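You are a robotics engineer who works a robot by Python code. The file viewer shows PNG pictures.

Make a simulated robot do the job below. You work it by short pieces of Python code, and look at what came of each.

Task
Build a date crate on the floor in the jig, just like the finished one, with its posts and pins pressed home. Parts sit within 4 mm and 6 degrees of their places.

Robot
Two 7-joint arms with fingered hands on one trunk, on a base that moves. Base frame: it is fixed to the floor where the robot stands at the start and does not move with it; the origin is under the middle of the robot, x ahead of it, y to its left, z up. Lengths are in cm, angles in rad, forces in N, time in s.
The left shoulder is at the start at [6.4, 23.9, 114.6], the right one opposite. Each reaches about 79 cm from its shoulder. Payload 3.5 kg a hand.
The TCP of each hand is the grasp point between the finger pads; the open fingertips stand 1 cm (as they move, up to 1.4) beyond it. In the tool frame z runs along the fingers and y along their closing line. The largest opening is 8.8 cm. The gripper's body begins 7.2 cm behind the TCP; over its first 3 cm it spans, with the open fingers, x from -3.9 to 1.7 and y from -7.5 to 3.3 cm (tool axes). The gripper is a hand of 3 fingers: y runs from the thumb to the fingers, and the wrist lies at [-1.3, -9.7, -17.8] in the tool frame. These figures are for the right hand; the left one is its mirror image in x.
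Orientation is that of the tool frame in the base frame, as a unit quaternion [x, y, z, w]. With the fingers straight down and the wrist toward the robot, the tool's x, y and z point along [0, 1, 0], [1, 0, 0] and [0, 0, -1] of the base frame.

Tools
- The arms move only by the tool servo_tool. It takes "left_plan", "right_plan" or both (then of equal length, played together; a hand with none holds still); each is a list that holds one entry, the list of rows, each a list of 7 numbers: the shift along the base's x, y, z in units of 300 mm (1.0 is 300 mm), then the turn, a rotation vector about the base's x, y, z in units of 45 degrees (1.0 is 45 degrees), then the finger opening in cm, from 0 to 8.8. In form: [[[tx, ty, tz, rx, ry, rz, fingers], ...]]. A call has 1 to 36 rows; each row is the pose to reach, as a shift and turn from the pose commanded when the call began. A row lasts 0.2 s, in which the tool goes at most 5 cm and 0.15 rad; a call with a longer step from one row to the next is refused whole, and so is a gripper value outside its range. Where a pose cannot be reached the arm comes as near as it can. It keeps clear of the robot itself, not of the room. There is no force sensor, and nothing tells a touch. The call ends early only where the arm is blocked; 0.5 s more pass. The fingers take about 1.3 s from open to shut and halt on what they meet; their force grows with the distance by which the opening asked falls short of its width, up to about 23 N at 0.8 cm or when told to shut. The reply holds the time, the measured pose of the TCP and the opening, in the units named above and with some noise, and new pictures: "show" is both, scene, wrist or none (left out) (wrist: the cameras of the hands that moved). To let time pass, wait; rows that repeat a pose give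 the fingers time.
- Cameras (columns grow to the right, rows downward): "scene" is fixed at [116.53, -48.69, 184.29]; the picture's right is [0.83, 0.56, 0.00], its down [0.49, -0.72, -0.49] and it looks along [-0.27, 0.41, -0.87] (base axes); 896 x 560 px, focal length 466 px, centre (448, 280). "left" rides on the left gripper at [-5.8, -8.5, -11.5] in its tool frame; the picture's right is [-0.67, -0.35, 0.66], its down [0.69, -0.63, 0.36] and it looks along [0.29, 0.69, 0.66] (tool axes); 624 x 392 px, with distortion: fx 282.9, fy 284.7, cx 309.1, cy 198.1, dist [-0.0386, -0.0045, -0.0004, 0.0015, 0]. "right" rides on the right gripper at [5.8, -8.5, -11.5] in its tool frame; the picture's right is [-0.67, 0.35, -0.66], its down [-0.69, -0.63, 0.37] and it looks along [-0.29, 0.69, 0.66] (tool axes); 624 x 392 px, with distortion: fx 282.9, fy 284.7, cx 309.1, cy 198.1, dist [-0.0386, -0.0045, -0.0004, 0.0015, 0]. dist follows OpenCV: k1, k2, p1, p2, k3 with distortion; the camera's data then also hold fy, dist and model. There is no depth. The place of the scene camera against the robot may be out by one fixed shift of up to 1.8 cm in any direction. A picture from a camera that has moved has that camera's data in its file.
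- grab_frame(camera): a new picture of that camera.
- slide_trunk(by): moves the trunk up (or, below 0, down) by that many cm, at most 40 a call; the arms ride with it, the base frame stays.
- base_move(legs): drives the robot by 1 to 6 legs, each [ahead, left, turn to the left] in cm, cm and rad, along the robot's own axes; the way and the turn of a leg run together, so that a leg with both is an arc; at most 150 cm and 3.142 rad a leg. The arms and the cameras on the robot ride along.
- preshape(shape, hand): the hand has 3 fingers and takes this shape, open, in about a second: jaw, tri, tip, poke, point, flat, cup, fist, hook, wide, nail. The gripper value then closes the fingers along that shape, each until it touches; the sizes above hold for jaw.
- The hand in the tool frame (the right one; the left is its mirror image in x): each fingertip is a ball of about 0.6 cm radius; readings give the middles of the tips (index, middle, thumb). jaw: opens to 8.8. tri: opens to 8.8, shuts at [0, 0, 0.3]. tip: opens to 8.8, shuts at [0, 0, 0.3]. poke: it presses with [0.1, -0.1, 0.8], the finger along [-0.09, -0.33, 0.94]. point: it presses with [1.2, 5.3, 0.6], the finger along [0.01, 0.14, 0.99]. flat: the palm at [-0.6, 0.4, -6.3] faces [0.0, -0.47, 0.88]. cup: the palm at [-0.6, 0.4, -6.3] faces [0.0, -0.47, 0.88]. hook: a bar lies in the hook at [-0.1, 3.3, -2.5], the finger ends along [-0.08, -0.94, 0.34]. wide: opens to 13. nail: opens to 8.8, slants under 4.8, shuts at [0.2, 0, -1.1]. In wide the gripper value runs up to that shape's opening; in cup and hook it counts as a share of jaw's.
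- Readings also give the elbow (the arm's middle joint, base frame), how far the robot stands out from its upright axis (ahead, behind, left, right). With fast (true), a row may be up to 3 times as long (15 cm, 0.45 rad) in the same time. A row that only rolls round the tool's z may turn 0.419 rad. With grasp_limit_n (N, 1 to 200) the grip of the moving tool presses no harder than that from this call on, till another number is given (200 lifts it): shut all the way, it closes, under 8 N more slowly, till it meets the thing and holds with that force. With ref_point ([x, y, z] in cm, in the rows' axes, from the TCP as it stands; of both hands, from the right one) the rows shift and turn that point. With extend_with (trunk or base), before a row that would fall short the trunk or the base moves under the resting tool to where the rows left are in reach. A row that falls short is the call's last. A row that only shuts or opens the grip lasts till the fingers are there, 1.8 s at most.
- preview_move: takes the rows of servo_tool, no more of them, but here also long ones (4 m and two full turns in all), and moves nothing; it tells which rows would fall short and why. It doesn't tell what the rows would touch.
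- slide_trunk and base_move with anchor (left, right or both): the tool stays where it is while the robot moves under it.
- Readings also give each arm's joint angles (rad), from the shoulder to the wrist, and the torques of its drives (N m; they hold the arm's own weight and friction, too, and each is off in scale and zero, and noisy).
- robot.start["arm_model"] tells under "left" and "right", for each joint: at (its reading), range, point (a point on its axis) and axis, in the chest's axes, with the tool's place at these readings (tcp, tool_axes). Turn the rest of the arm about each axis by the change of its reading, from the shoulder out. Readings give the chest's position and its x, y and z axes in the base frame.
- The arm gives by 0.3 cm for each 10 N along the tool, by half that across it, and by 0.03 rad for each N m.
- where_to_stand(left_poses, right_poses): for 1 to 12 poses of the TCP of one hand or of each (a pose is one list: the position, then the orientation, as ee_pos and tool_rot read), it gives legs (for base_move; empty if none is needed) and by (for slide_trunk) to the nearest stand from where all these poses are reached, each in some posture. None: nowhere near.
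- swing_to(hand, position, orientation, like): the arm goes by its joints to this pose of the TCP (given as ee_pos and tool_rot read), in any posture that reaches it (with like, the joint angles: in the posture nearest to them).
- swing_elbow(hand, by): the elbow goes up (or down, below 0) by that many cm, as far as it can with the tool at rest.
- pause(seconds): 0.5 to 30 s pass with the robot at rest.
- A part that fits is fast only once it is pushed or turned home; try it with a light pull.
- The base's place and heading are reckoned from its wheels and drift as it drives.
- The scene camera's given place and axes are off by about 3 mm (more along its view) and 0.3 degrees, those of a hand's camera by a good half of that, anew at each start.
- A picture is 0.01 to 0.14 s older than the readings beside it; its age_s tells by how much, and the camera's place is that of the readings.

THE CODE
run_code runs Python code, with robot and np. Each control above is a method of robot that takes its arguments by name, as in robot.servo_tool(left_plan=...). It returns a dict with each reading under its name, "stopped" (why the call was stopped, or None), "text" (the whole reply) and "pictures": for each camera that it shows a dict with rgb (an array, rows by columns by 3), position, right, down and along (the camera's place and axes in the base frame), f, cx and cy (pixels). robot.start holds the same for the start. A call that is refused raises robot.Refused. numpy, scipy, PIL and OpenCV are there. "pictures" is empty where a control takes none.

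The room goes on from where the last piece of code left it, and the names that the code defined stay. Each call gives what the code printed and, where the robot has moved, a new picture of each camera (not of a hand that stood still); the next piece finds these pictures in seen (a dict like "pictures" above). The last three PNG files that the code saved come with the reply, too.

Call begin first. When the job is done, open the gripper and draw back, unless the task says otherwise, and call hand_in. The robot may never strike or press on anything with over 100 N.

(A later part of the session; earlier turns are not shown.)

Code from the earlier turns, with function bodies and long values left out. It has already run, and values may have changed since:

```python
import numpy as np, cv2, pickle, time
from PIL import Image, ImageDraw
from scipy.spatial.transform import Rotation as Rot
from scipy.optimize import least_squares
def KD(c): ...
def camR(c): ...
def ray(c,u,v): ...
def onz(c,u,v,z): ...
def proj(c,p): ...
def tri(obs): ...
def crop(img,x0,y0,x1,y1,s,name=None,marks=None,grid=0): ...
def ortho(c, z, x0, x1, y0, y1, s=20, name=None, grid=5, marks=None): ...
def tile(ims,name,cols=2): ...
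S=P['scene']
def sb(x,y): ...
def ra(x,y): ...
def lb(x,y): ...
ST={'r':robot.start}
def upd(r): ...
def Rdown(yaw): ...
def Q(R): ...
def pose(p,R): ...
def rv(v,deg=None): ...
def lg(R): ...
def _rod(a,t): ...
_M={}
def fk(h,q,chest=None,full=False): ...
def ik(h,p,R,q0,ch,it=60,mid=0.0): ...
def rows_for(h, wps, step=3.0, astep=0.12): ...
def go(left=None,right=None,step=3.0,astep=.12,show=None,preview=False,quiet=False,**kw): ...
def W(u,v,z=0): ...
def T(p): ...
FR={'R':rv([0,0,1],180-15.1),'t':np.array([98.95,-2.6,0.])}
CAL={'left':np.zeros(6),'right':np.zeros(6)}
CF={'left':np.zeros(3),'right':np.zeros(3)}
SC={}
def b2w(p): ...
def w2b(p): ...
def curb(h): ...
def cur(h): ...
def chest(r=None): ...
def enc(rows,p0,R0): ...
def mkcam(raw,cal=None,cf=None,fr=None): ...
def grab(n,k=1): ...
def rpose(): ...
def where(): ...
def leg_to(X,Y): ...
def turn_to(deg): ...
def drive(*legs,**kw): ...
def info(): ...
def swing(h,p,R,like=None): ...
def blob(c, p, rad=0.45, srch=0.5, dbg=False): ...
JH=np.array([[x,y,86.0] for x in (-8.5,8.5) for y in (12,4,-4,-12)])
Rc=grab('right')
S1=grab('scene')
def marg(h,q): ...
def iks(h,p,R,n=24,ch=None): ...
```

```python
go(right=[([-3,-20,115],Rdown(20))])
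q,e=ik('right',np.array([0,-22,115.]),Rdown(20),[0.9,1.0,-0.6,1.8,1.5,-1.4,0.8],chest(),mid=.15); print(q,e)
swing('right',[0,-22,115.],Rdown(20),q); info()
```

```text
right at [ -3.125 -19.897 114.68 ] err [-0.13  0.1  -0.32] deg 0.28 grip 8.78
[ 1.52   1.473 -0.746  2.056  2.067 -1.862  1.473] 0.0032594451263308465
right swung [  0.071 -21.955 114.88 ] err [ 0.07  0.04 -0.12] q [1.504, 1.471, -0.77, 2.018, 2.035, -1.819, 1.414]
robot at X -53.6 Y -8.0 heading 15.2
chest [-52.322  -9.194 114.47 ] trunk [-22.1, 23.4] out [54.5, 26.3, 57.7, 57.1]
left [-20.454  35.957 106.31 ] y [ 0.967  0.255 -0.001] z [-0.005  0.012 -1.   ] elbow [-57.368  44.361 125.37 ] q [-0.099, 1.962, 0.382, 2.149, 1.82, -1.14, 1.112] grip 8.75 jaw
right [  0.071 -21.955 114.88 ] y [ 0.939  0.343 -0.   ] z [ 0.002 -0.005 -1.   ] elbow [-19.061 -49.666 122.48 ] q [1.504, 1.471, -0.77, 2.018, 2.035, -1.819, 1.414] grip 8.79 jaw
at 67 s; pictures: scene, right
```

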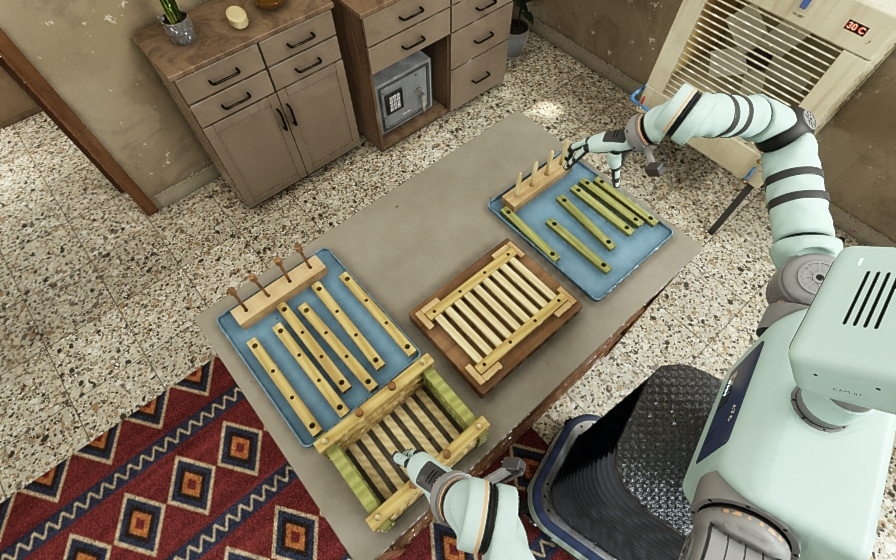

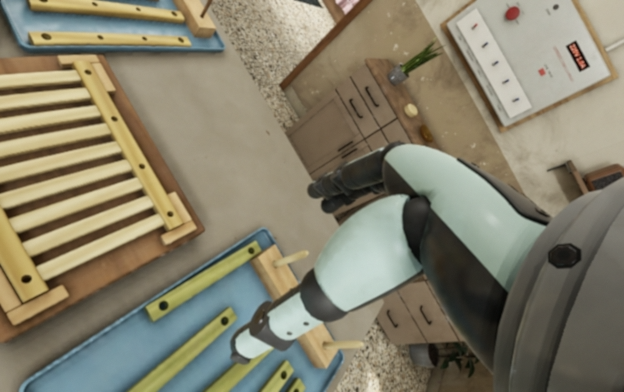

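```python
lib4=r'''
from matplotlib.path import Path as _P
'''
MASKP=np.array([(300,178),(388,137),(452,146),(545,196),(624,172),(624,392),(486,392),(418,284),(342,330),(235,372),(224,335),(296,276),(322,228),(300,205)],np.int32)
def mk_mask(poly,left=False):
    m=np.zeros((392,624),np.uint8); p=poly.copy()
    if left: p[:,0]=616-p[:,0]; p[p[:,0]<0,0]=-5
    cv2.fillPoly(m,[p],1); return m
MASK={'right':mk_mask(MASKP),'left':mk_mask(MASKP,True)}
def vis(c,p,b=10,mask=True):
    u,v=proj(c,p); H,Wd=c['rgb'].shape[:2]
    if not(b<u<Wd-b and b<v<H-b): return False
    if mask and c['name'] in MASK and MASK[c['name']][int(v),int(u)]: return False
    return True
def Rt(yaw,pitch=0,roll=0):
    # pitch>0 turns the fingers back toward the wrist (camera looks more steeply down); roll about the closing line
    R=Rdown(yaw); return R@rv([1,0,0],pitch)@rv([0,1,0],roll) if (pitch or roll) else R
def rv(v,deg=None):
    v=np.array(v,float)
    if deg is not None: v=v/np.linalg.norm(v)*np.radians(deg)
    return Rot.from_rotvec(v).as_matrix()
print(Rt(0,20)[:,2])
CV=[]
poses=[((2,-12,103),Rt(20)),((0,-8,96),Rt(45,10)),((5,-10,97),Rt(80,10)),((8,0,100),Rt(90,25)),((6,2,95),Rt(55,25)),((4,-2,104),Rt(30,30)),((0,-8,98),Rt(10,25)),((6,-14,97),Rt(0,15,-15)),((8,-10,95),Rt(35,15,20)),((3,-18,95),Rt(70,0))]
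go(right=poses,preview=True)
```

```text
[-0.342  0.    -0.94 ]
every row is in reach
right fingertips at the last pose, as now bent (base frame): [[100.0, 10.6, 94.9], [98.8, 11.4, 94.8], [105.3, 19.0, 95.0]]
at 67 s; pictures: scene
```

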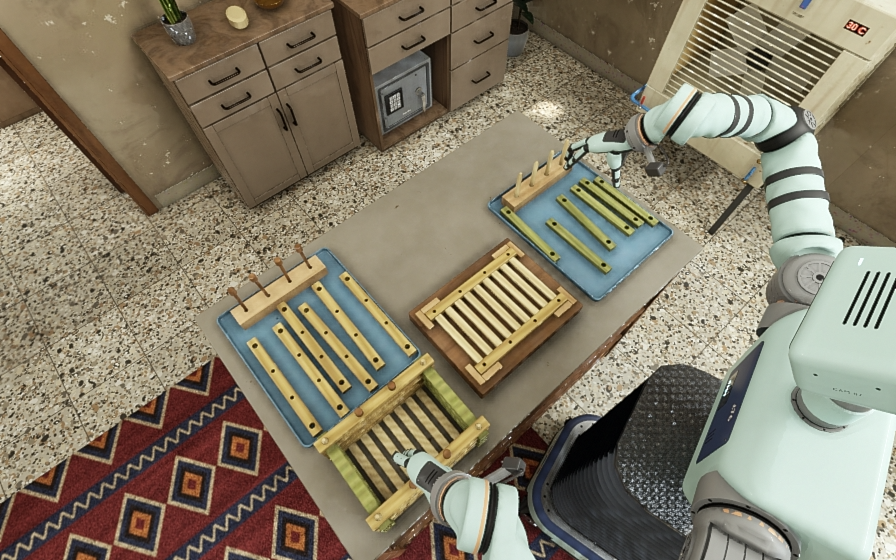

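```python
for w in poses:
    go(right=[w],step=4,astep=.14); upd(robot.pause(seconds=0.6)); CV.append(grab('right',2))
    print('   elbow',b2w(ST['r']['right_elbow']),ST['r']['right_joint angles'],np.round(rpose(),2))
tile([ortho(c,86,-16,16,-20,20,8,marks=JH) for c in CV],'a.png',5)
```

```text
right at [  2.12  -12.081 103.39 ] err [ 0.12 -0.08  0.39] deg 0.35 grip 8.79
   elbow [-12.944 -42.816 115.69 ] [1.396, 1.133, -0.941, 1.998, 1.618, -1.726, 1.604] [-53.56  -8.01  15.19]
right at [-0.196 -7.838 95.69 ] err [-0.2   0.16 -0.31] deg 0.33 grip 8.79
   elbow [-12.279 -39.447 110.79 ] [1.286, 0.953, -0.949, 1.845, 1.672, -1.607, 1.089] [-53.56  -8.01  15.19]
right at [  4.976 -10.078  97.09 ] err [-0.02 -0.08  0.09] deg 0.60 grip 8.79
   elbow [-11.748 -37.729 110.28 ] [1.274, 0.894, -0.81, 1.478, 2.016, -1.641, 0.126] [-53.56  -8.01  15.19]
right at [  8.102   0.067 100.07 ] err [0.1  0.07 0.07] deg 0.64 grip 8.79
   elbow [-11.128 -19.488 115.76 ] [1.679, 0.387, -0.977, 0.677, 2.082, -1.939, -0.054] [-53.56  -8.01  15.19]
right at [ 6.08   1.955 94.9  ] err [ 0.08 -0.04 -0.1 ] deg 0.63 grip 8.79
   elbow [-10.598 -21.799 113.45 ] [1.59, 0.44, -1.098, 0.916, 1.911, -1.73, 0.604] [-53.56  -8.01  15.19]
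right at [  3.95   -2.089 104.18 ] err [-0.05 -0.09  0.18] deg 0.43 grip 8.79
   elbow [-10.263 -25.614 119.64 ] [1.754, 0.627, -1.19, 1.089, 2.222, -1.997, 1.239] [-53.56  -8.01  15.19]
right at [-0.053 -8.213 97.82 ] err [-0.05 -0.21 -0.18] deg 0.33 grip 8.79
   elbow [-10.436 -35.221 117.83 ] [1.616, 0.923, -1.274, 1.651, 2.019, -1.791, 1.723] [-53.56  -8.01  15.19]
right at [  5.74  -13.828  97.05 ] err [-0.26  0.17  0.05] deg 0.33 grip 8.79
   elbow [-10.559 -35.109 119.01 ] [1.651, 0.934, -1.388, 1.583, 1.859, -1.909, 1.778] [-53.56  -8.01  15.19]
right at [  8.165 -10.035  94.9  ] err [ 0.17 -0.04 -0.1 ] deg 0.47 grip 8.79
   elbow [-11.419 -38.22  111.49 ] [1.332, 0.941, -1.0, 1.349, 1.97, -1.393, 0.833] [-53.56  -8.01  15.19]
right at [  2.834 -18.144  94.93 ] err [-0.17 -0.14 -0.07] deg 0.37 grip 8.79
   elbow [-17.197 -48.128 110.72 ] [1.018, 1.232, -0.759, 1.782, 1.943, -1.239, 0.077] [-53.56  -8.01  15.19]
at 88 s; pictures: scene, right, a.png
```

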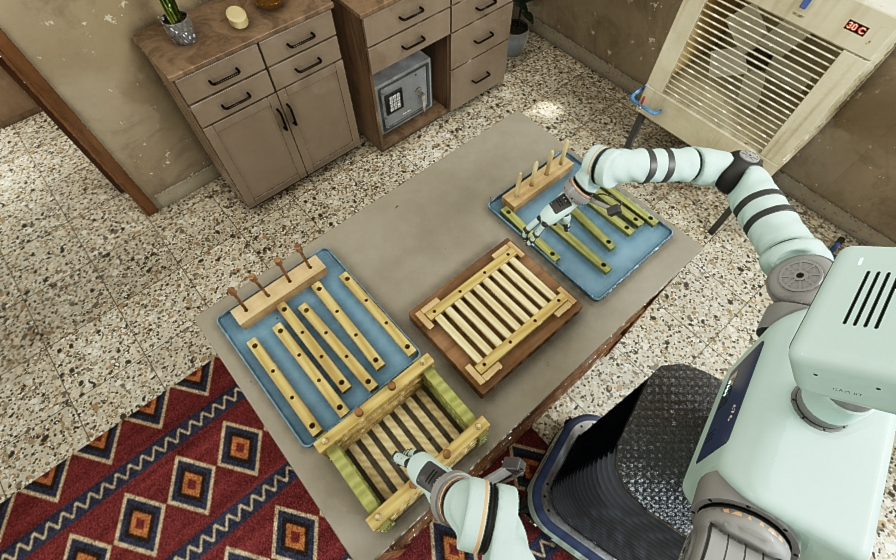

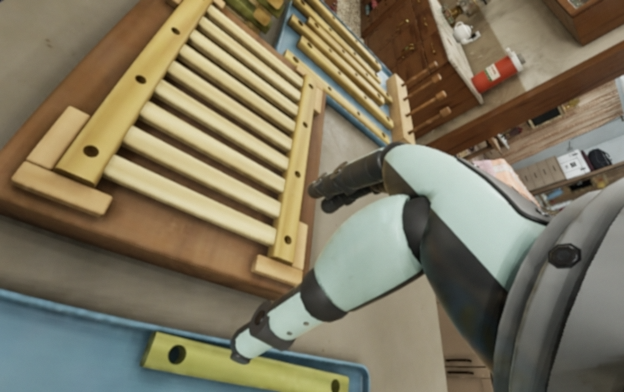

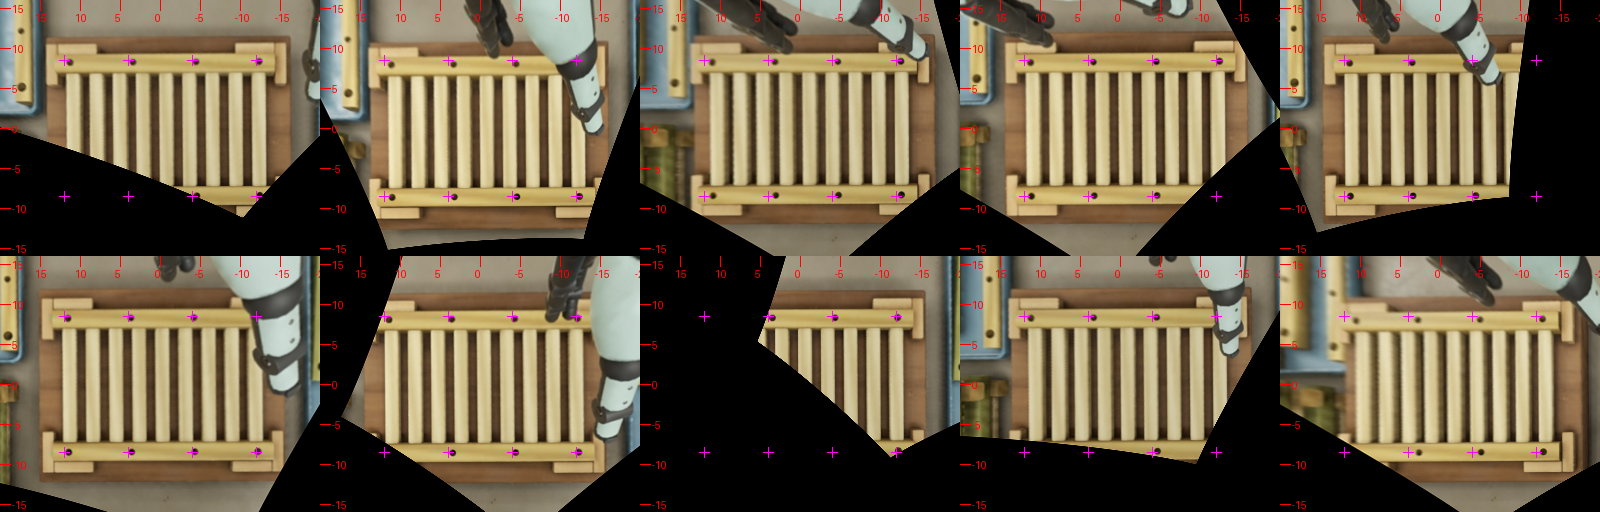

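```python
PV=[]
for w in [((5,-25,103),Rt(20)),((8,-34,102),Rt(5,5)),((10,-46,101),Rt(20,5)),((14,-52,103),Rt(55,10)),((6,-44,108),Rt(10,25))]:
    go(right=[w],step=4,astep=.14); upd(robot.pause(seconds=0.6)); PV.append(grab('right',2))
tile([Image.fromarray(c['rgb']) for c in PV[:4]],'a.png',2)
posesL=[((-8,22,106),Rt(-20)),((-2,12,103),Rt(-30,5)),((-2,8,97),Rt(-50,10)),((0,8,98),Rt(-80,10)),((0,2,101),Rt(-75,25)),((-2,0,96),Rt(-45,25)),((-4,2,104),Rt(-25,30)),((-4,5,98),Rt(-5,25)),((0,8,97),Rt(-35,15,-20)),((-8,6,97),Rt(-20,0,15))]
go(left=posesL,preview=True)
```

```text
right at [  5.045 -25.036 103.15 ] err [ 0.05 -0.04  0.15] deg 0.64 grip 8.79
right at [  7.988 -33.906 101.8  ] err [-0.01  0.09 -0.2 ] deg 0.48 grip 8.79
right at [ 10.013 -46.058 101.2  ] err [ 0.01 -0.06  0.2 ] deg 0.36 grip 8.79
right at [ 13.946 -51.574 103.02 ] err [-0.05  0.43  0.02] deg 0.98 grip 8.79
right at [  6.066 -44.212 108.03 ] err [ 0.07 -0.21  0.03] deg 1.13 grip 8.79
left hand would fall short: row 5, 6, 7, 8, 9, 10, 11, 12, 13, 14, 15, 16, 17, 18, 19, 20, 21, 22, 23 (row 5: joint 1, 2 at its end (1 is at the shoulder); short by 2.7 cm and 0.035 rad; another posture of the arm reaches the last pose; with extend_with the robot looks for a place from which the rows are in reach)
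left fingertips at the last pose, as now bent (base frame): [[102.8, -8.1, 96.4], [101.9, -9.1, 96.7], [110.6, -14.1, 96.7]]
at 99 s; pictures: scene, right, a.png
```

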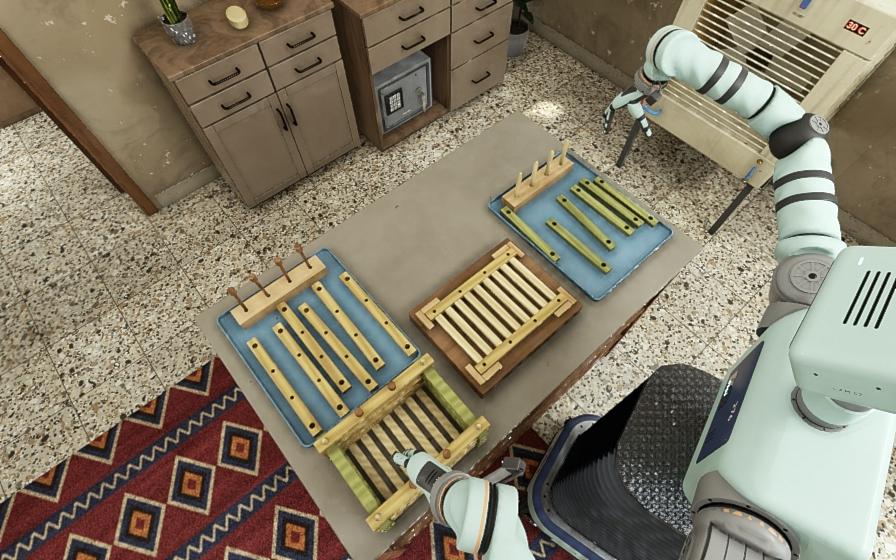

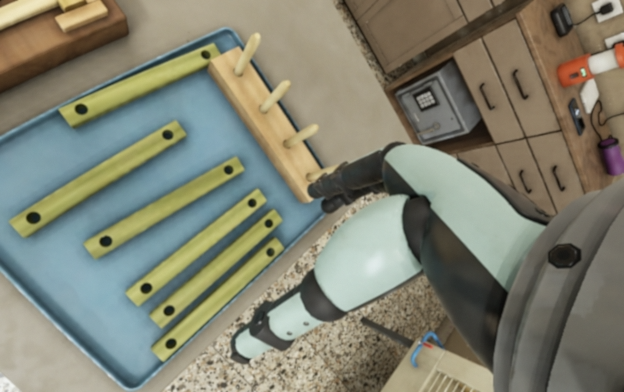

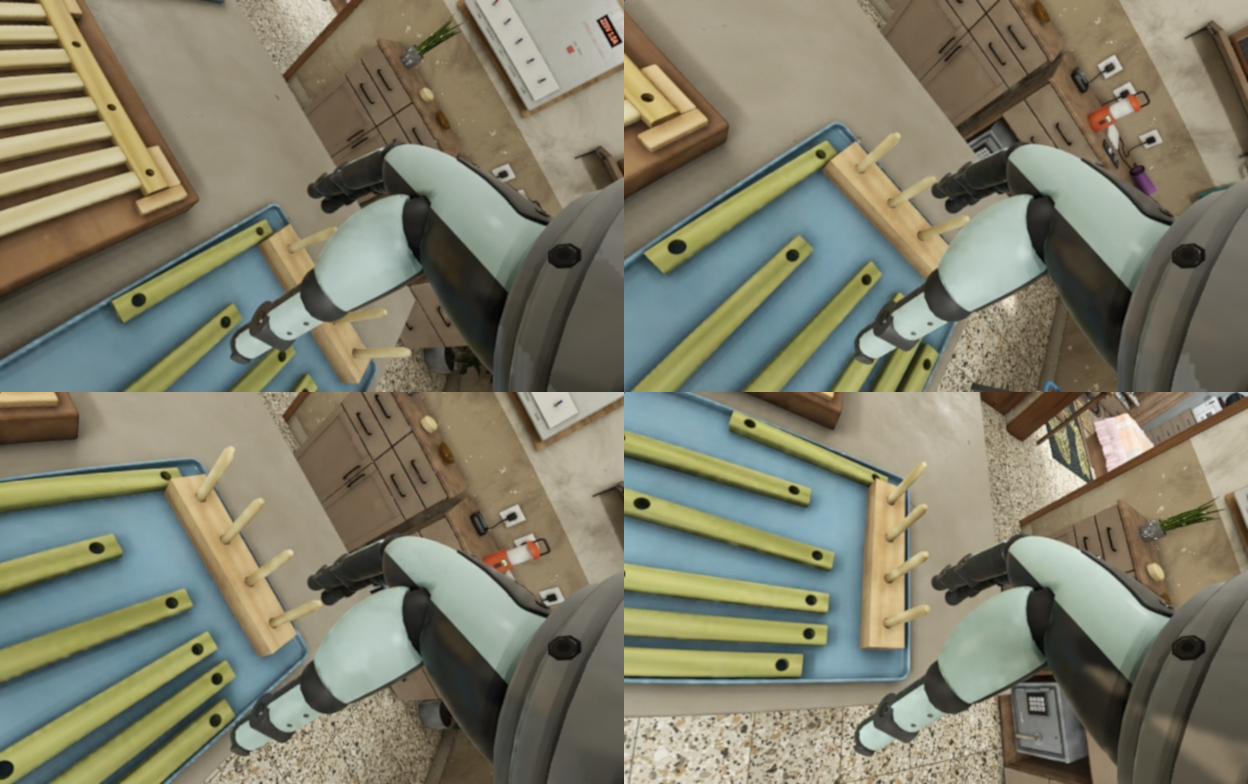

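```python
go(left=[([-14,22,114],Rt(-10))])
q,e=ik('left',np.array([-10,18,114.]),Rt(-20),[1.2,1.0,-0.7,1.9,1.7,-1.5,1.2],chest(),mid=.15); print(q,e,fk('left',q,chest(),True)[2][3])
swing('left',[-10,18,114.],Rt(-20),q); info()
go(left=posesL,preview=True)
```

```text
left at [-13.921  22.453 113.53 ] err [ 0.08  0.45 -0.47] deg 0.41 grip 8.75
[ 1.479  1.244 -0.704  1.987  2.066 -1.667  1.015] 0.002092454576562449 [-37.183  41.223 120.263]
left swung [ -9.923  18.042 113.97 ] err [ 0.08  0.04 -0.03] q [1.515, 1.206, -0.761, 1.936, 2.046, -1.656, 0.997]
robot at X -53.6 Y -8.0 heading 15.2
chest [-52.059  -9.247 114.41 ] trunk [-22.1, 23.4] out [55.2, 26.3, 50.1, 59.2]
left [ -9.923  18.042 113.97 ] y [ 0.939 -0.344 -0.003] z [-0.001  0.004 -1.   ] elbow [-37.471  42.749 120.15 ] q [1.515, 1.206, -0.761, 1.936, 2.046, -1.656, 0.997] grip 8.75 jaw
right [  6.003 -44.095 107.87 ] y [ 0.895  0.147 -0.421] z [-0.412 -0.086 -0.907] elbow [-21.717 -51.988 120.9  ] q [1.333, 1.581, -0.885, 1.367, 2.283, -1.998, 0.89] grip 8.79 jaw
every row is in reach
left fingertips at the last pose, as now bent (base frame): [[103.0, -7.9, 96.7], [102.1, -9.0, 97.0], [110.9, -14.0, 96.9]]
at 105 s; pictures: scene, left
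```

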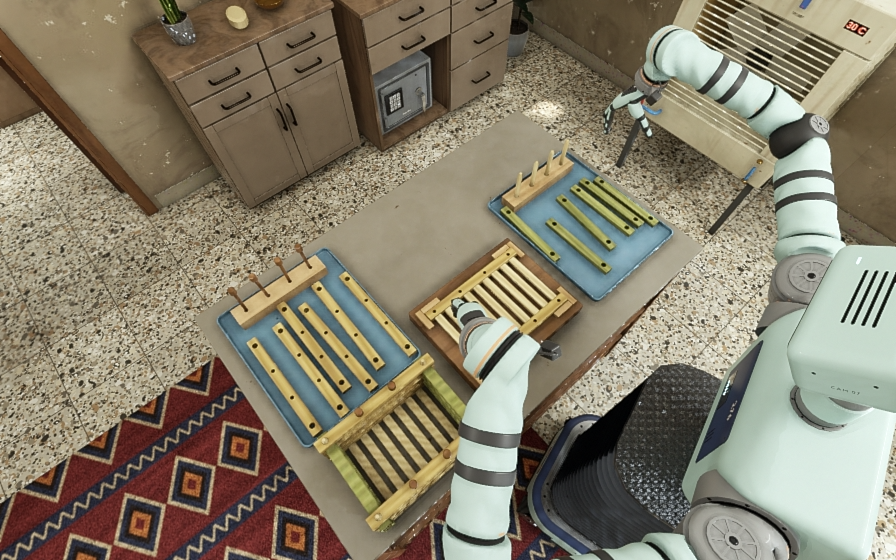

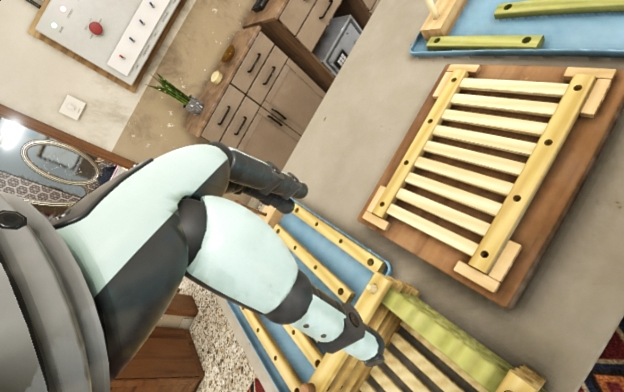

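```python
CV.append(grab('left',2))
for w in posesL:
    go(left=[w],step=4,astep=.14); upd(robot.pause(seconds=0.6)); CV.append(grab('left',2))
    if b2w(ST['r']['left_elbow'])[2]<104: print('low elbow',b2w(ST['r']['left_elbow']))
OB=[]
for i,c in enumerate(CV+PV):
    for j,p in enumerate(JH):
        if vis(c,p):
            b=blob(c,p+[-.1,-.4,0],.38,1.0)
            if b and b['con']>.5 and .55<b['d']<1.0: OB.append((i,j,b['uv']))
print(len(OB))
ALL=CV+PV
def resid(x,ret=False):
    cal={'left':x[0:6],'right':x[6:12]}; cf={'left':x[12:15],'right':x[15:18]}
    R=rv(x[21:24]); pts=(JH-[0,0,86])*[1+x[24],1+x[25],1]@R.T+[0,0,86]+x[18:21]
    cs={i:mkcam(ALL[i]['raw'],cal[ALL[i]['name']],cf[ALL[i]['name']]) for i in set(o[0] for o in OB)}
    e=np.array([proj(cs[i],pts[j])-uv for i,j,uv in OB])
    if ret: return e
    pr=np.r_[x[0:3]/.25,x[3:6]/.004,x[6:9]/.25,x[9:12]/.004,x[12]/.003,x[13:15]/.6,x[15]/.003,x[16:18]/.6,x[24:26]/.003]*.5
    return np.r_[e.ravel(),pr]
s=least_squares(resid,np.zeros(26),loss='soft_l1',f_scale=.7,x_scale=np.r_[[.1]*3,[.003]*3,[.1]*3,[.003]*3,.003,1,1,.003,1,1,[.1]*3,[.003]*5])
x=s.x; np.set_printoptions(precision=4); print(x[:6],x[6:12],x[12:18],x[18:24],x[24:],sep='\n'); np.set_printoptions(precision=3)
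e=resid(x,True); print('rms',np.sqrt((e**2).mean()))
for i in sorted(set(o[0] for o in OB)):
    k=[n for n,o in enumerate(OB) if o[0]==i]; print(i,ALL[i]['name'],len(k),e[k].mean(0).round(2),e[k].std(0).round(2))
```

```text
left at [ -8.133  21.964 106.1  ] err [-0.13 -0.04  0.1 ] deg 0.38 grip 8.75
left at [ -1.965  11.924 103.05 ] err [ 0.04 -0.08  0.05] deg 0.18 grip 8.75
left at [-1.909  7.879 96.98 ] err [ 0.09 -0.12 -0.02] deg 0.23 grip 8.75
left at [ 0.028  8.184 98.06 ] err [0.03 0.18 0.06] deg 0.38 grip 8.75
left at [ -0.197   1.494 100.91 ] err [-0.2  -0.51 -0.09] deg 0.33 grip 8.75
left at [-1.788  0.33  95.94 ] err [ 0.21  0.33 -0.06] deg 0.45 grip 8.75
left at [ -3.868   2.316 103.95 ] err [ 0.13  0.32 -0.05] deg 0.50 grip 8.75
left at [-3.91   4.698 97.99 ] err [ 0.09 -0.3  -0.01] deg 0.40 grip 8.75
left at [-0.117  8.031 96.98 ] err [-0.12  0.03 -0.02] deg 0.14 grip 8.75
left at [-8.114  6.039 97.21 ] err [-0.11  0.04  0.21] deg 0.50 grip 8.75
127
[0.1435 0.1474 0.0866 0.0019 0.0034 0.0014]
[ 0.2352 -0.1806  0.0349 -0.0016 -0.0002 -0.0009]
[ 0.0048  0.4998  0.1129 -0.0041 -0.0539 -0.7844]
[ 0.0476 -0.4686 -0.3547  0.0003  0.0002  0.0051]
[0.0024 0.0002]
rms 0.5824014612817657
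0 right 4 [-0.81 -0.29] [0.1  0.16]
1 right 6 [-0.05  0.01] [0.32 0.23]
2 right 8 [-0.43 -0.06] [0.1  0.21]
3 right 7 [0.82 0.45] [0.15 0.22]
4 right 5 [ 0.26 -0.27] [0.45 0.21]
5 right 7 [-0.2   0.45] [0.23 0.18]
6 right 5 [ 0.13 -0.5 ] [0.26 0.3 ]
7 right 2 [-0.04  0.36] [0.05 0.18]
8 right 3 [-0.43 -0.47] [0.2  0.12]
9 right 7 [ 0.66 -0.18] [0.28 0.09]
10 left 8 [ 0.05 -0.26] [0.09 0.07]
11 left 8 [-0.41  0.38] [0.11 0.18]
12 left 8 [0.92 0.11] [0.47 0.33]
13 left 6 [-0.59  0.33] [0.14 0.07]
14 left 4 [0.1  0.61] [0.55 0.22]
15 left 5 [-0.1  -0.41] [0.13 0.1 ]
16 left 5 [-0.41 -0.69] [0.06 0.26]
17 left 6 [-0.88 -0.16] [0.34 0.24]
18 left 6 [1.3  1.57] [0.33 0.42]
19 left 5 [ 0.52 -0.15] [0.43 0.22]
20 left 8 [ 0.05 -0.46] [0.14 0.17]
21 right 3 [-0.31  0.42] [0.09 0.06]
22 right 1 [0.29 0.35] [0. 0.]
at 124 s; pictures: scene, left
```

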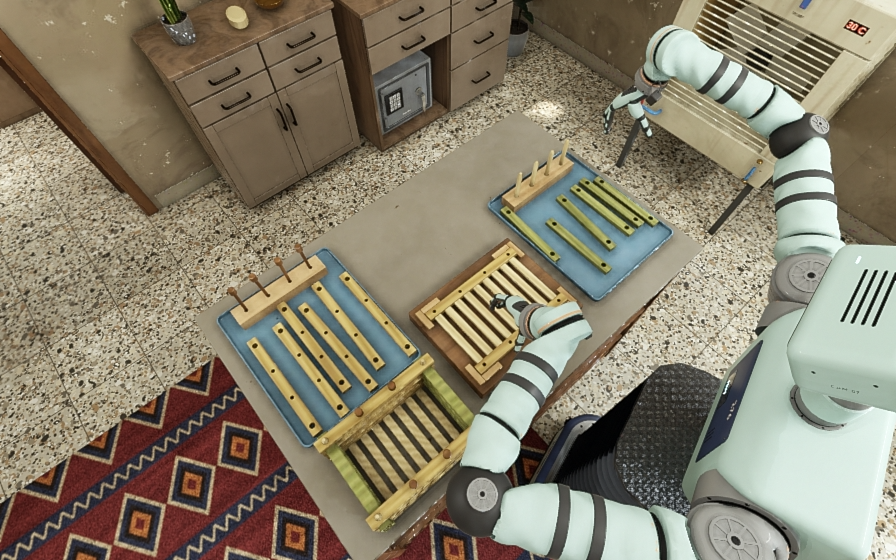

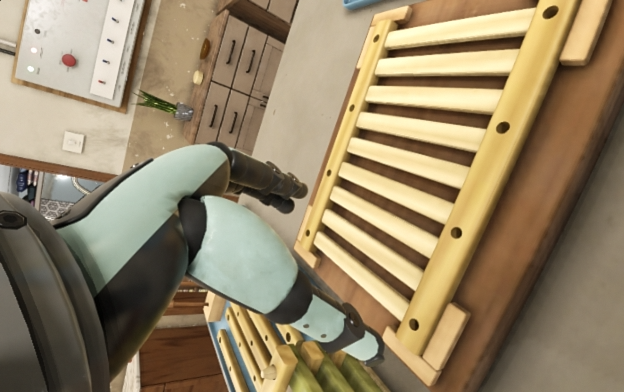

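```python
CAL['left']=x[0:6].copy(); CAL['right']=x[6:12].copy(); CF['left']=x[12:15].copy(); CF['right']=x[15:18].copy()
FR['t']=w2b([x[18],x[19],0]); FR['R']=FR['R']@rv([0,0,x[23]])
ZJ=86+x[20]; JH[:,2]=ZJ; print(ZJ)
CV=[mkcam(c['raw']) for c in CV]; PV=[mkcam(c['raw']) for c in PV]
ds=[robot.grab_frame(camera='left')['pictures']['left'] for i in range(4)]
print([d['position'] for d in ds]); 
ps=[]
for i in range(5):
    r=upd(robot.pause(seconds=.5)); ps.append(np.r_[cur('left')[0],np.degrees(lg(cur('left')[1]@Rt(-20,0,15).T)),mkcam(dict(robot.grab_frame(camera='left')['pictures']['left'],name='left',toolb=curb('left')))['position']])
print(np.array(ps))
tile([ortho(c,82.2,-15,28,-56,-18,16) for c in (PV[4],PV[2])],'a.png',2)
tile([crop(PV[2],150,40,340,280,3.4,grid=20),crop(PV[3],220,40,340,280,3.4,grid=20),crop(PV[4],180,10,370,250,3.4,grid=20)],'b.png',3)
```

```text
85.64533940984407
[array([118.54,  -8.93, 106.94]), array([118.54,  -8.93, 106.94]), array([118.54,  -8.93, 106.94]), array([118.54,  -8.93, 106.94])]
[[ -8.14    6.514  97.21    0.27    0.666  -0.052 -18.955   1.478 106.75 ]
 [ -8.14    6.514  97.21    0.27    0.666  -0.052 -18.957   1.488 106.75 ]
 [ -8.143   6.524  97.21    0.27    0.666  -0.052 -18.948   1.491 106.75 ]
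 [ -8.14    6.514  97.21    0.27    0.666  -0.052 -18.957   1.488 106.75 ]
 [ -8.14    6.514  97.21    0.27    0.666  -0.052 -18.957   1.488 106.75 ]]
at 126 s; pictures: scene, a.png, b.png
```

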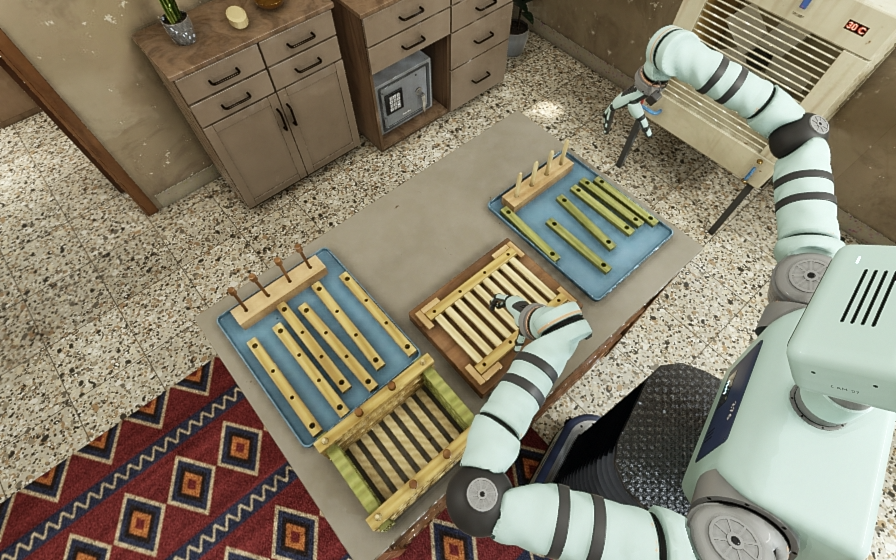

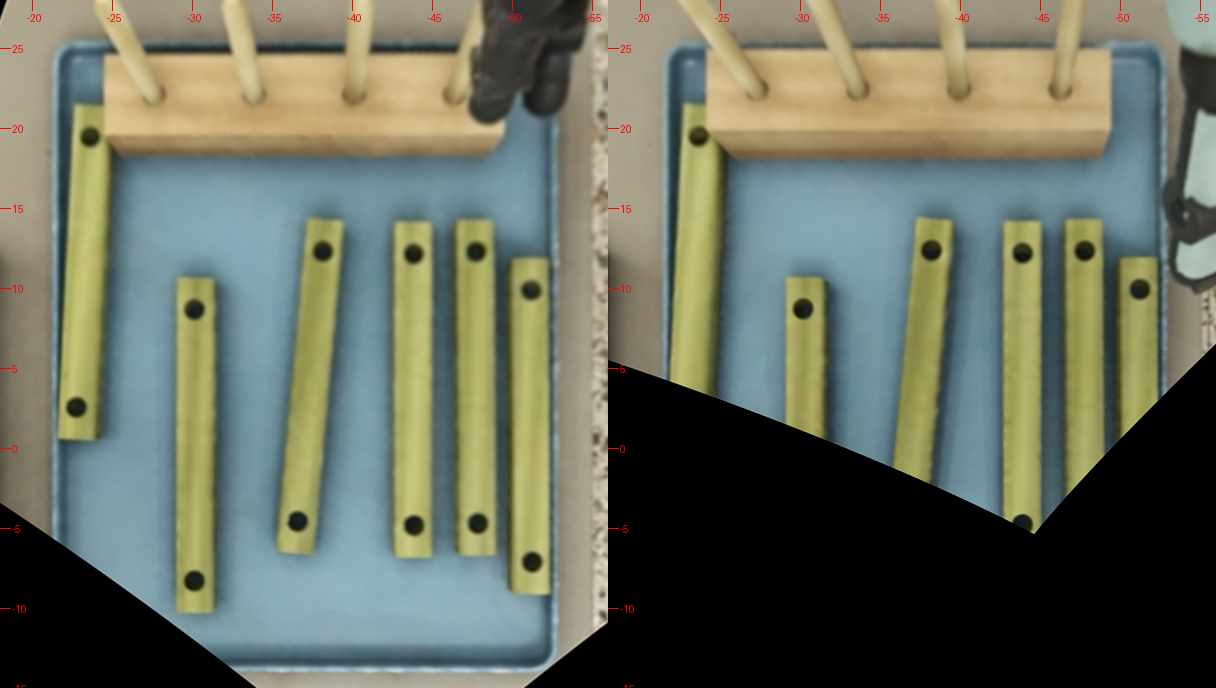

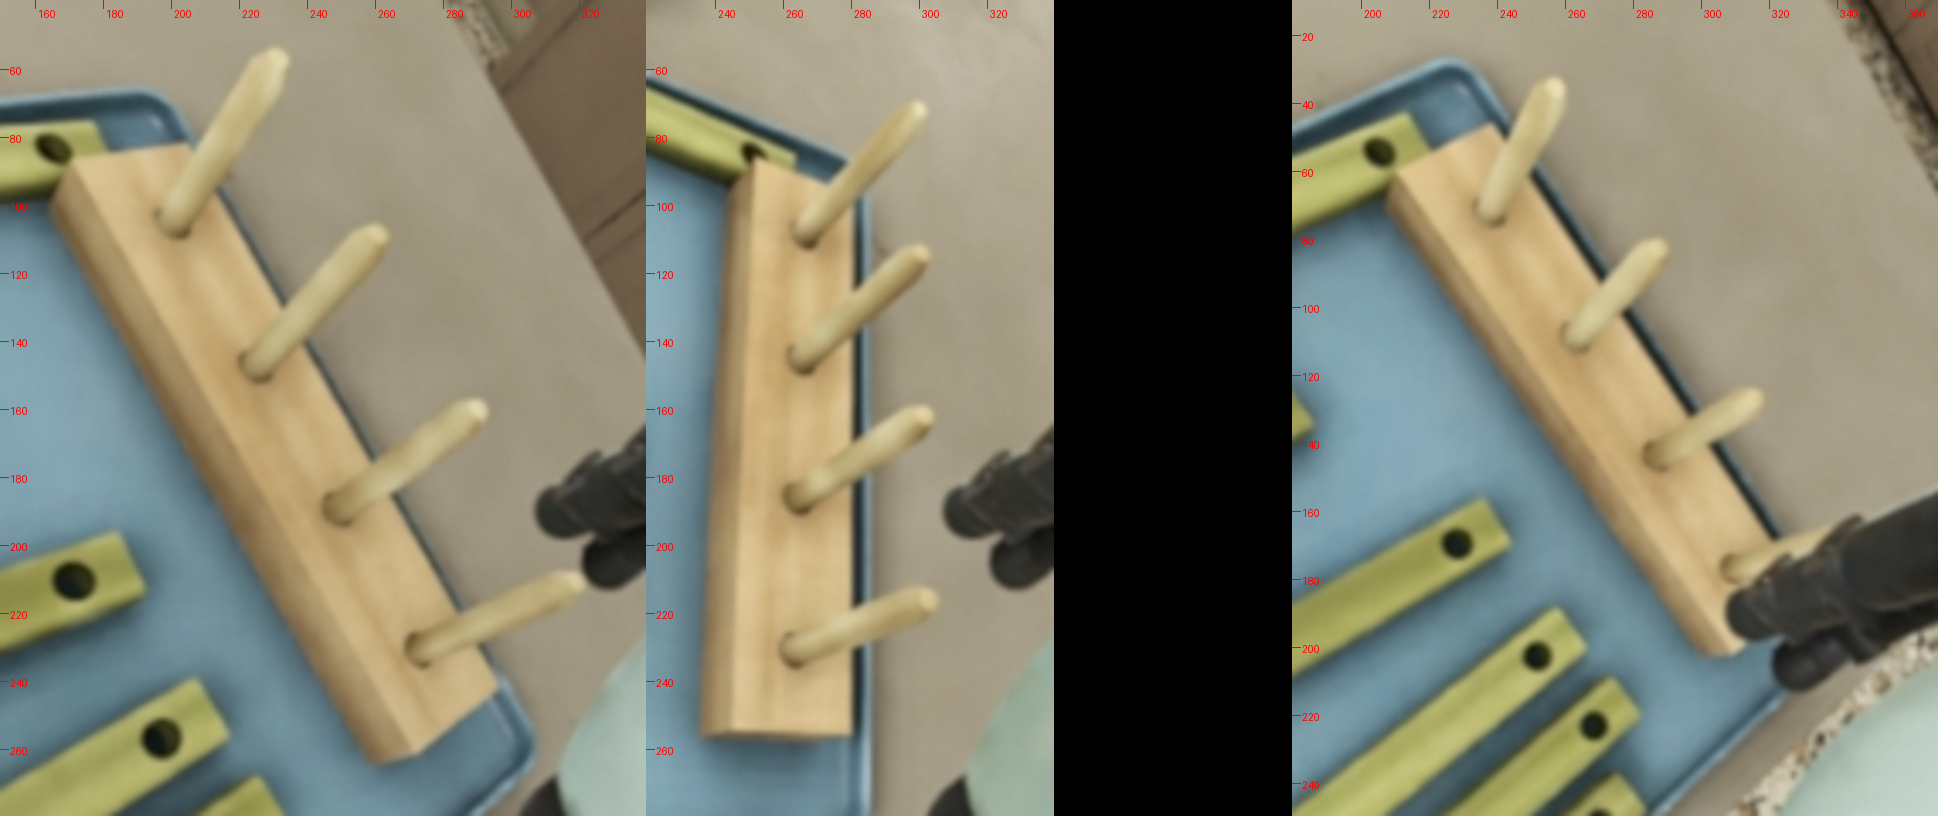

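```python
def cA(x,y): return (150+x/3.4-.5,40+y/3.4-.5)
def cB(x,y): return (220+(x-646)/3.4-.5,40+y/3.4-.5)
def cC(x,y): return (180+(x-1292)/3.4-.5,10+y/3.4-.5)
tops=[[(277,58),(918,109),(1555,87)],[(377,235),(920,254),(1656,247)],[(476,410),(924,415),(1753,398)],[(573,582),(928,598),None]]
bases=[[(174,221),(807,233),(1491,211)],[(256,367),(803,359),(1578,337)],[(339,508),(799,497),(1659,455)],[(420,649),(795,650),(1737,567)]]
PT=[];PB=[]
for t,b in zip(tops,bases):
    for L_,o in ((PT,t),(PB,b)):
        ob=[(c,*f(*u)) for c,f,u in zip((PV[2],PV[3],PV[4]),(cA,cB,cC),o) if u]
        p,e=tri(ob); L_.append(p); print(p,e)
def trih(cams,p,rad,srch=.6,con=.45,mask=True,verbose=False):
    p=np.array(p,float)
    for it in range(2):
        ob=[];ds=[]
        for c in cams:
            if vis(c,p,mask=mask):
                o=c['position']; 
                if (o[2]-p[2])/np.linalg.norm(o-p)<.35: continue
                b=blob(c,p,rad,srch)
                if b and b['con']>con and 1.5*rad<b['d']<2.6*rad: ob.append((c,*b['uv'])); ds.append(b['d'])
        if len(ob)<2: return None
        q,e=tri(ob)
        while len(ob)>2 and max(np.linalg.norm(a) for a in e)>2:
            ob.pop(int(np.argmax([np.linalg.norm(a) for a in e]))); q,e=tri(ob)
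        p=q
    if verbose: print(p,len(ob),'d %.2f'%np.median(ds),'err %.1f'%max(np.linalg.norm(a) for a in e))
    return p
G0=[[(2.5,-22.8),(19.5,-23.6)],[(-8.3,-30.1),(8.7,-30.1)],[(-4.6,-36.6),(12.3,-38.2)],[(-4.8,-43.9),(12.2,-43.9)],[(-4.7,-47.9),(12.3,-47.7)],[(-7.1,-51.3),(9.9,-51.2)]]
GH=[[trih(PV+CV,(*p,82.2),.62,verbose=True) for p in g] for g in G0]
```

```text
[ 21.341 -27.996  92.647] [array([-0.4,  0.2]), array([ 0.7, -0.1]), array([-0.2,  0.4])]
[ 21.314 -28.084  83.858] [array([-0.1,  0.2]), array([-0. , -0.1]), array([ 0.1, -0.1])]
[ 21.38  -33.946  92.559] [array([-0.9,  0. ]), array([ 0.6, -0.2]), array([0.3, 0.4])]
[ 21.323 -34.092  83.834] [array([ 0.1, -0.2]), array([0.1, 0.1]), array([-0.2,  0.1])]
[ 21.306 -39.967  92.681] [array([-0.5, -0. ]), array([ 0.3, -0.1]), array([0.3, 0.2])]
[ 21.343 -40.045  83.847] [array([-0.1,  0. ]), array([ 0.4, -0. ]), array([-0.2,  0.2])]
[ 21.27  -45.957  92.753] [array([-0.1,  0.1]), array([ 0.1, -0. ])]
[ 21.372 -46.061  83.823] [array([0.2, 0. ]), array([0.7, 0. ]), array([-0.6,  0.3])]
[  2.525 -22.755  82.008] 14 d 1.26 err 1.1
[ 19.513 -23.56   82.016] 12 d 1.21 err 1.1
[ -8.318 -30.126  82.098] 3 d 1.26 err 1.0
[  8.679 -30.162  82.044] 9 d 1.23 err 1.1
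[ -4.563 -36.671  82.138] 3 d 1.23 err 0.8
[ 12.332 -38.178  82.092] 8 d 1.21 err 1.1
[ 12.144 -43.898  82.113] 7 d 1.17 err 1.0
[ 12.259 -47.788  82.195] 6 d 1.17 err 0.8
[  9.852 -51.244  82.127] 6 d 1.19 err 0.9
at 126 s; pictures: none, as the robot has not moved
```

```python
Sraw=dict(S); Sraw['name']='scene'
fr0={'R':rv([0,0,1],180-15.1),'t':np.array([98.95,-2.6,0.])}
S0=mkcam(Sraw,fr=fr0)
pts=list(JH)+[p for g in GH for p in g if p is not None]
ob=[]
for p in pts:
    b=blob(S0,np.array(p)+[0,-.2,0],.38 if p[2]>84 else .6,.9); ob.append(b['uv'])
YH0=[]
def scfit(x):
    c=dict(S0); c['position']=S0['position']+x[:3]; R=camR(S0)@rv(x[3:]); c['right'],c['down'],c['along']=R.T; return c
f=lambda x: np.r_[(proj(scfit(x),np.array(pts))-np.array(ob)).ravel()/.15,x[:3]/1.0,x[3:]/.008]
s=least_squares(f,np.zeros(6),loss='soft_l1'); print(s.x,np.abs(s.fun[:-6]*.15).max())
c=scfit(s.x); SC.update({k:c[k] for k in ('position','right','down','along')}); S0=mkcam(Sraw)
ortho(S0,82.1,-25,50,10,56,14,'a.png')
c1,c2=CV[10],CV[11]
go(left=[([-6,14,104],Rt(-10,0))],quiet=True); go(left=[([-14,24,104],Rt(10,5))]); upd(robot.pause(seconds=.6)); F1=grab('left',2)
go(left=[([-16,36,104],Rt(0,10))]); upd(robot.pause(seconds=.6)); F2=grab('left',2)
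tile([crop(F1,300,0,624,392,2.6,grid=20),crop(F2,300,0,624,392,2.6,grid=20)],'b.png',2)
```

```text
[ 0.301  0.58  -0.732  0.001  0.005 -0.001] 0.2711077084039175
left at [-13.912  24.352 104.08 ] err [0.09 0.35 0.08] deg 0.47 grip 8.75
left at [-15.847  36.014 103.8  ] err [ 0.15  0.01 -0.2 ] deg 0.27 grip 8.75
at 131 s; pictures: scene, left, a.png, b.png
```

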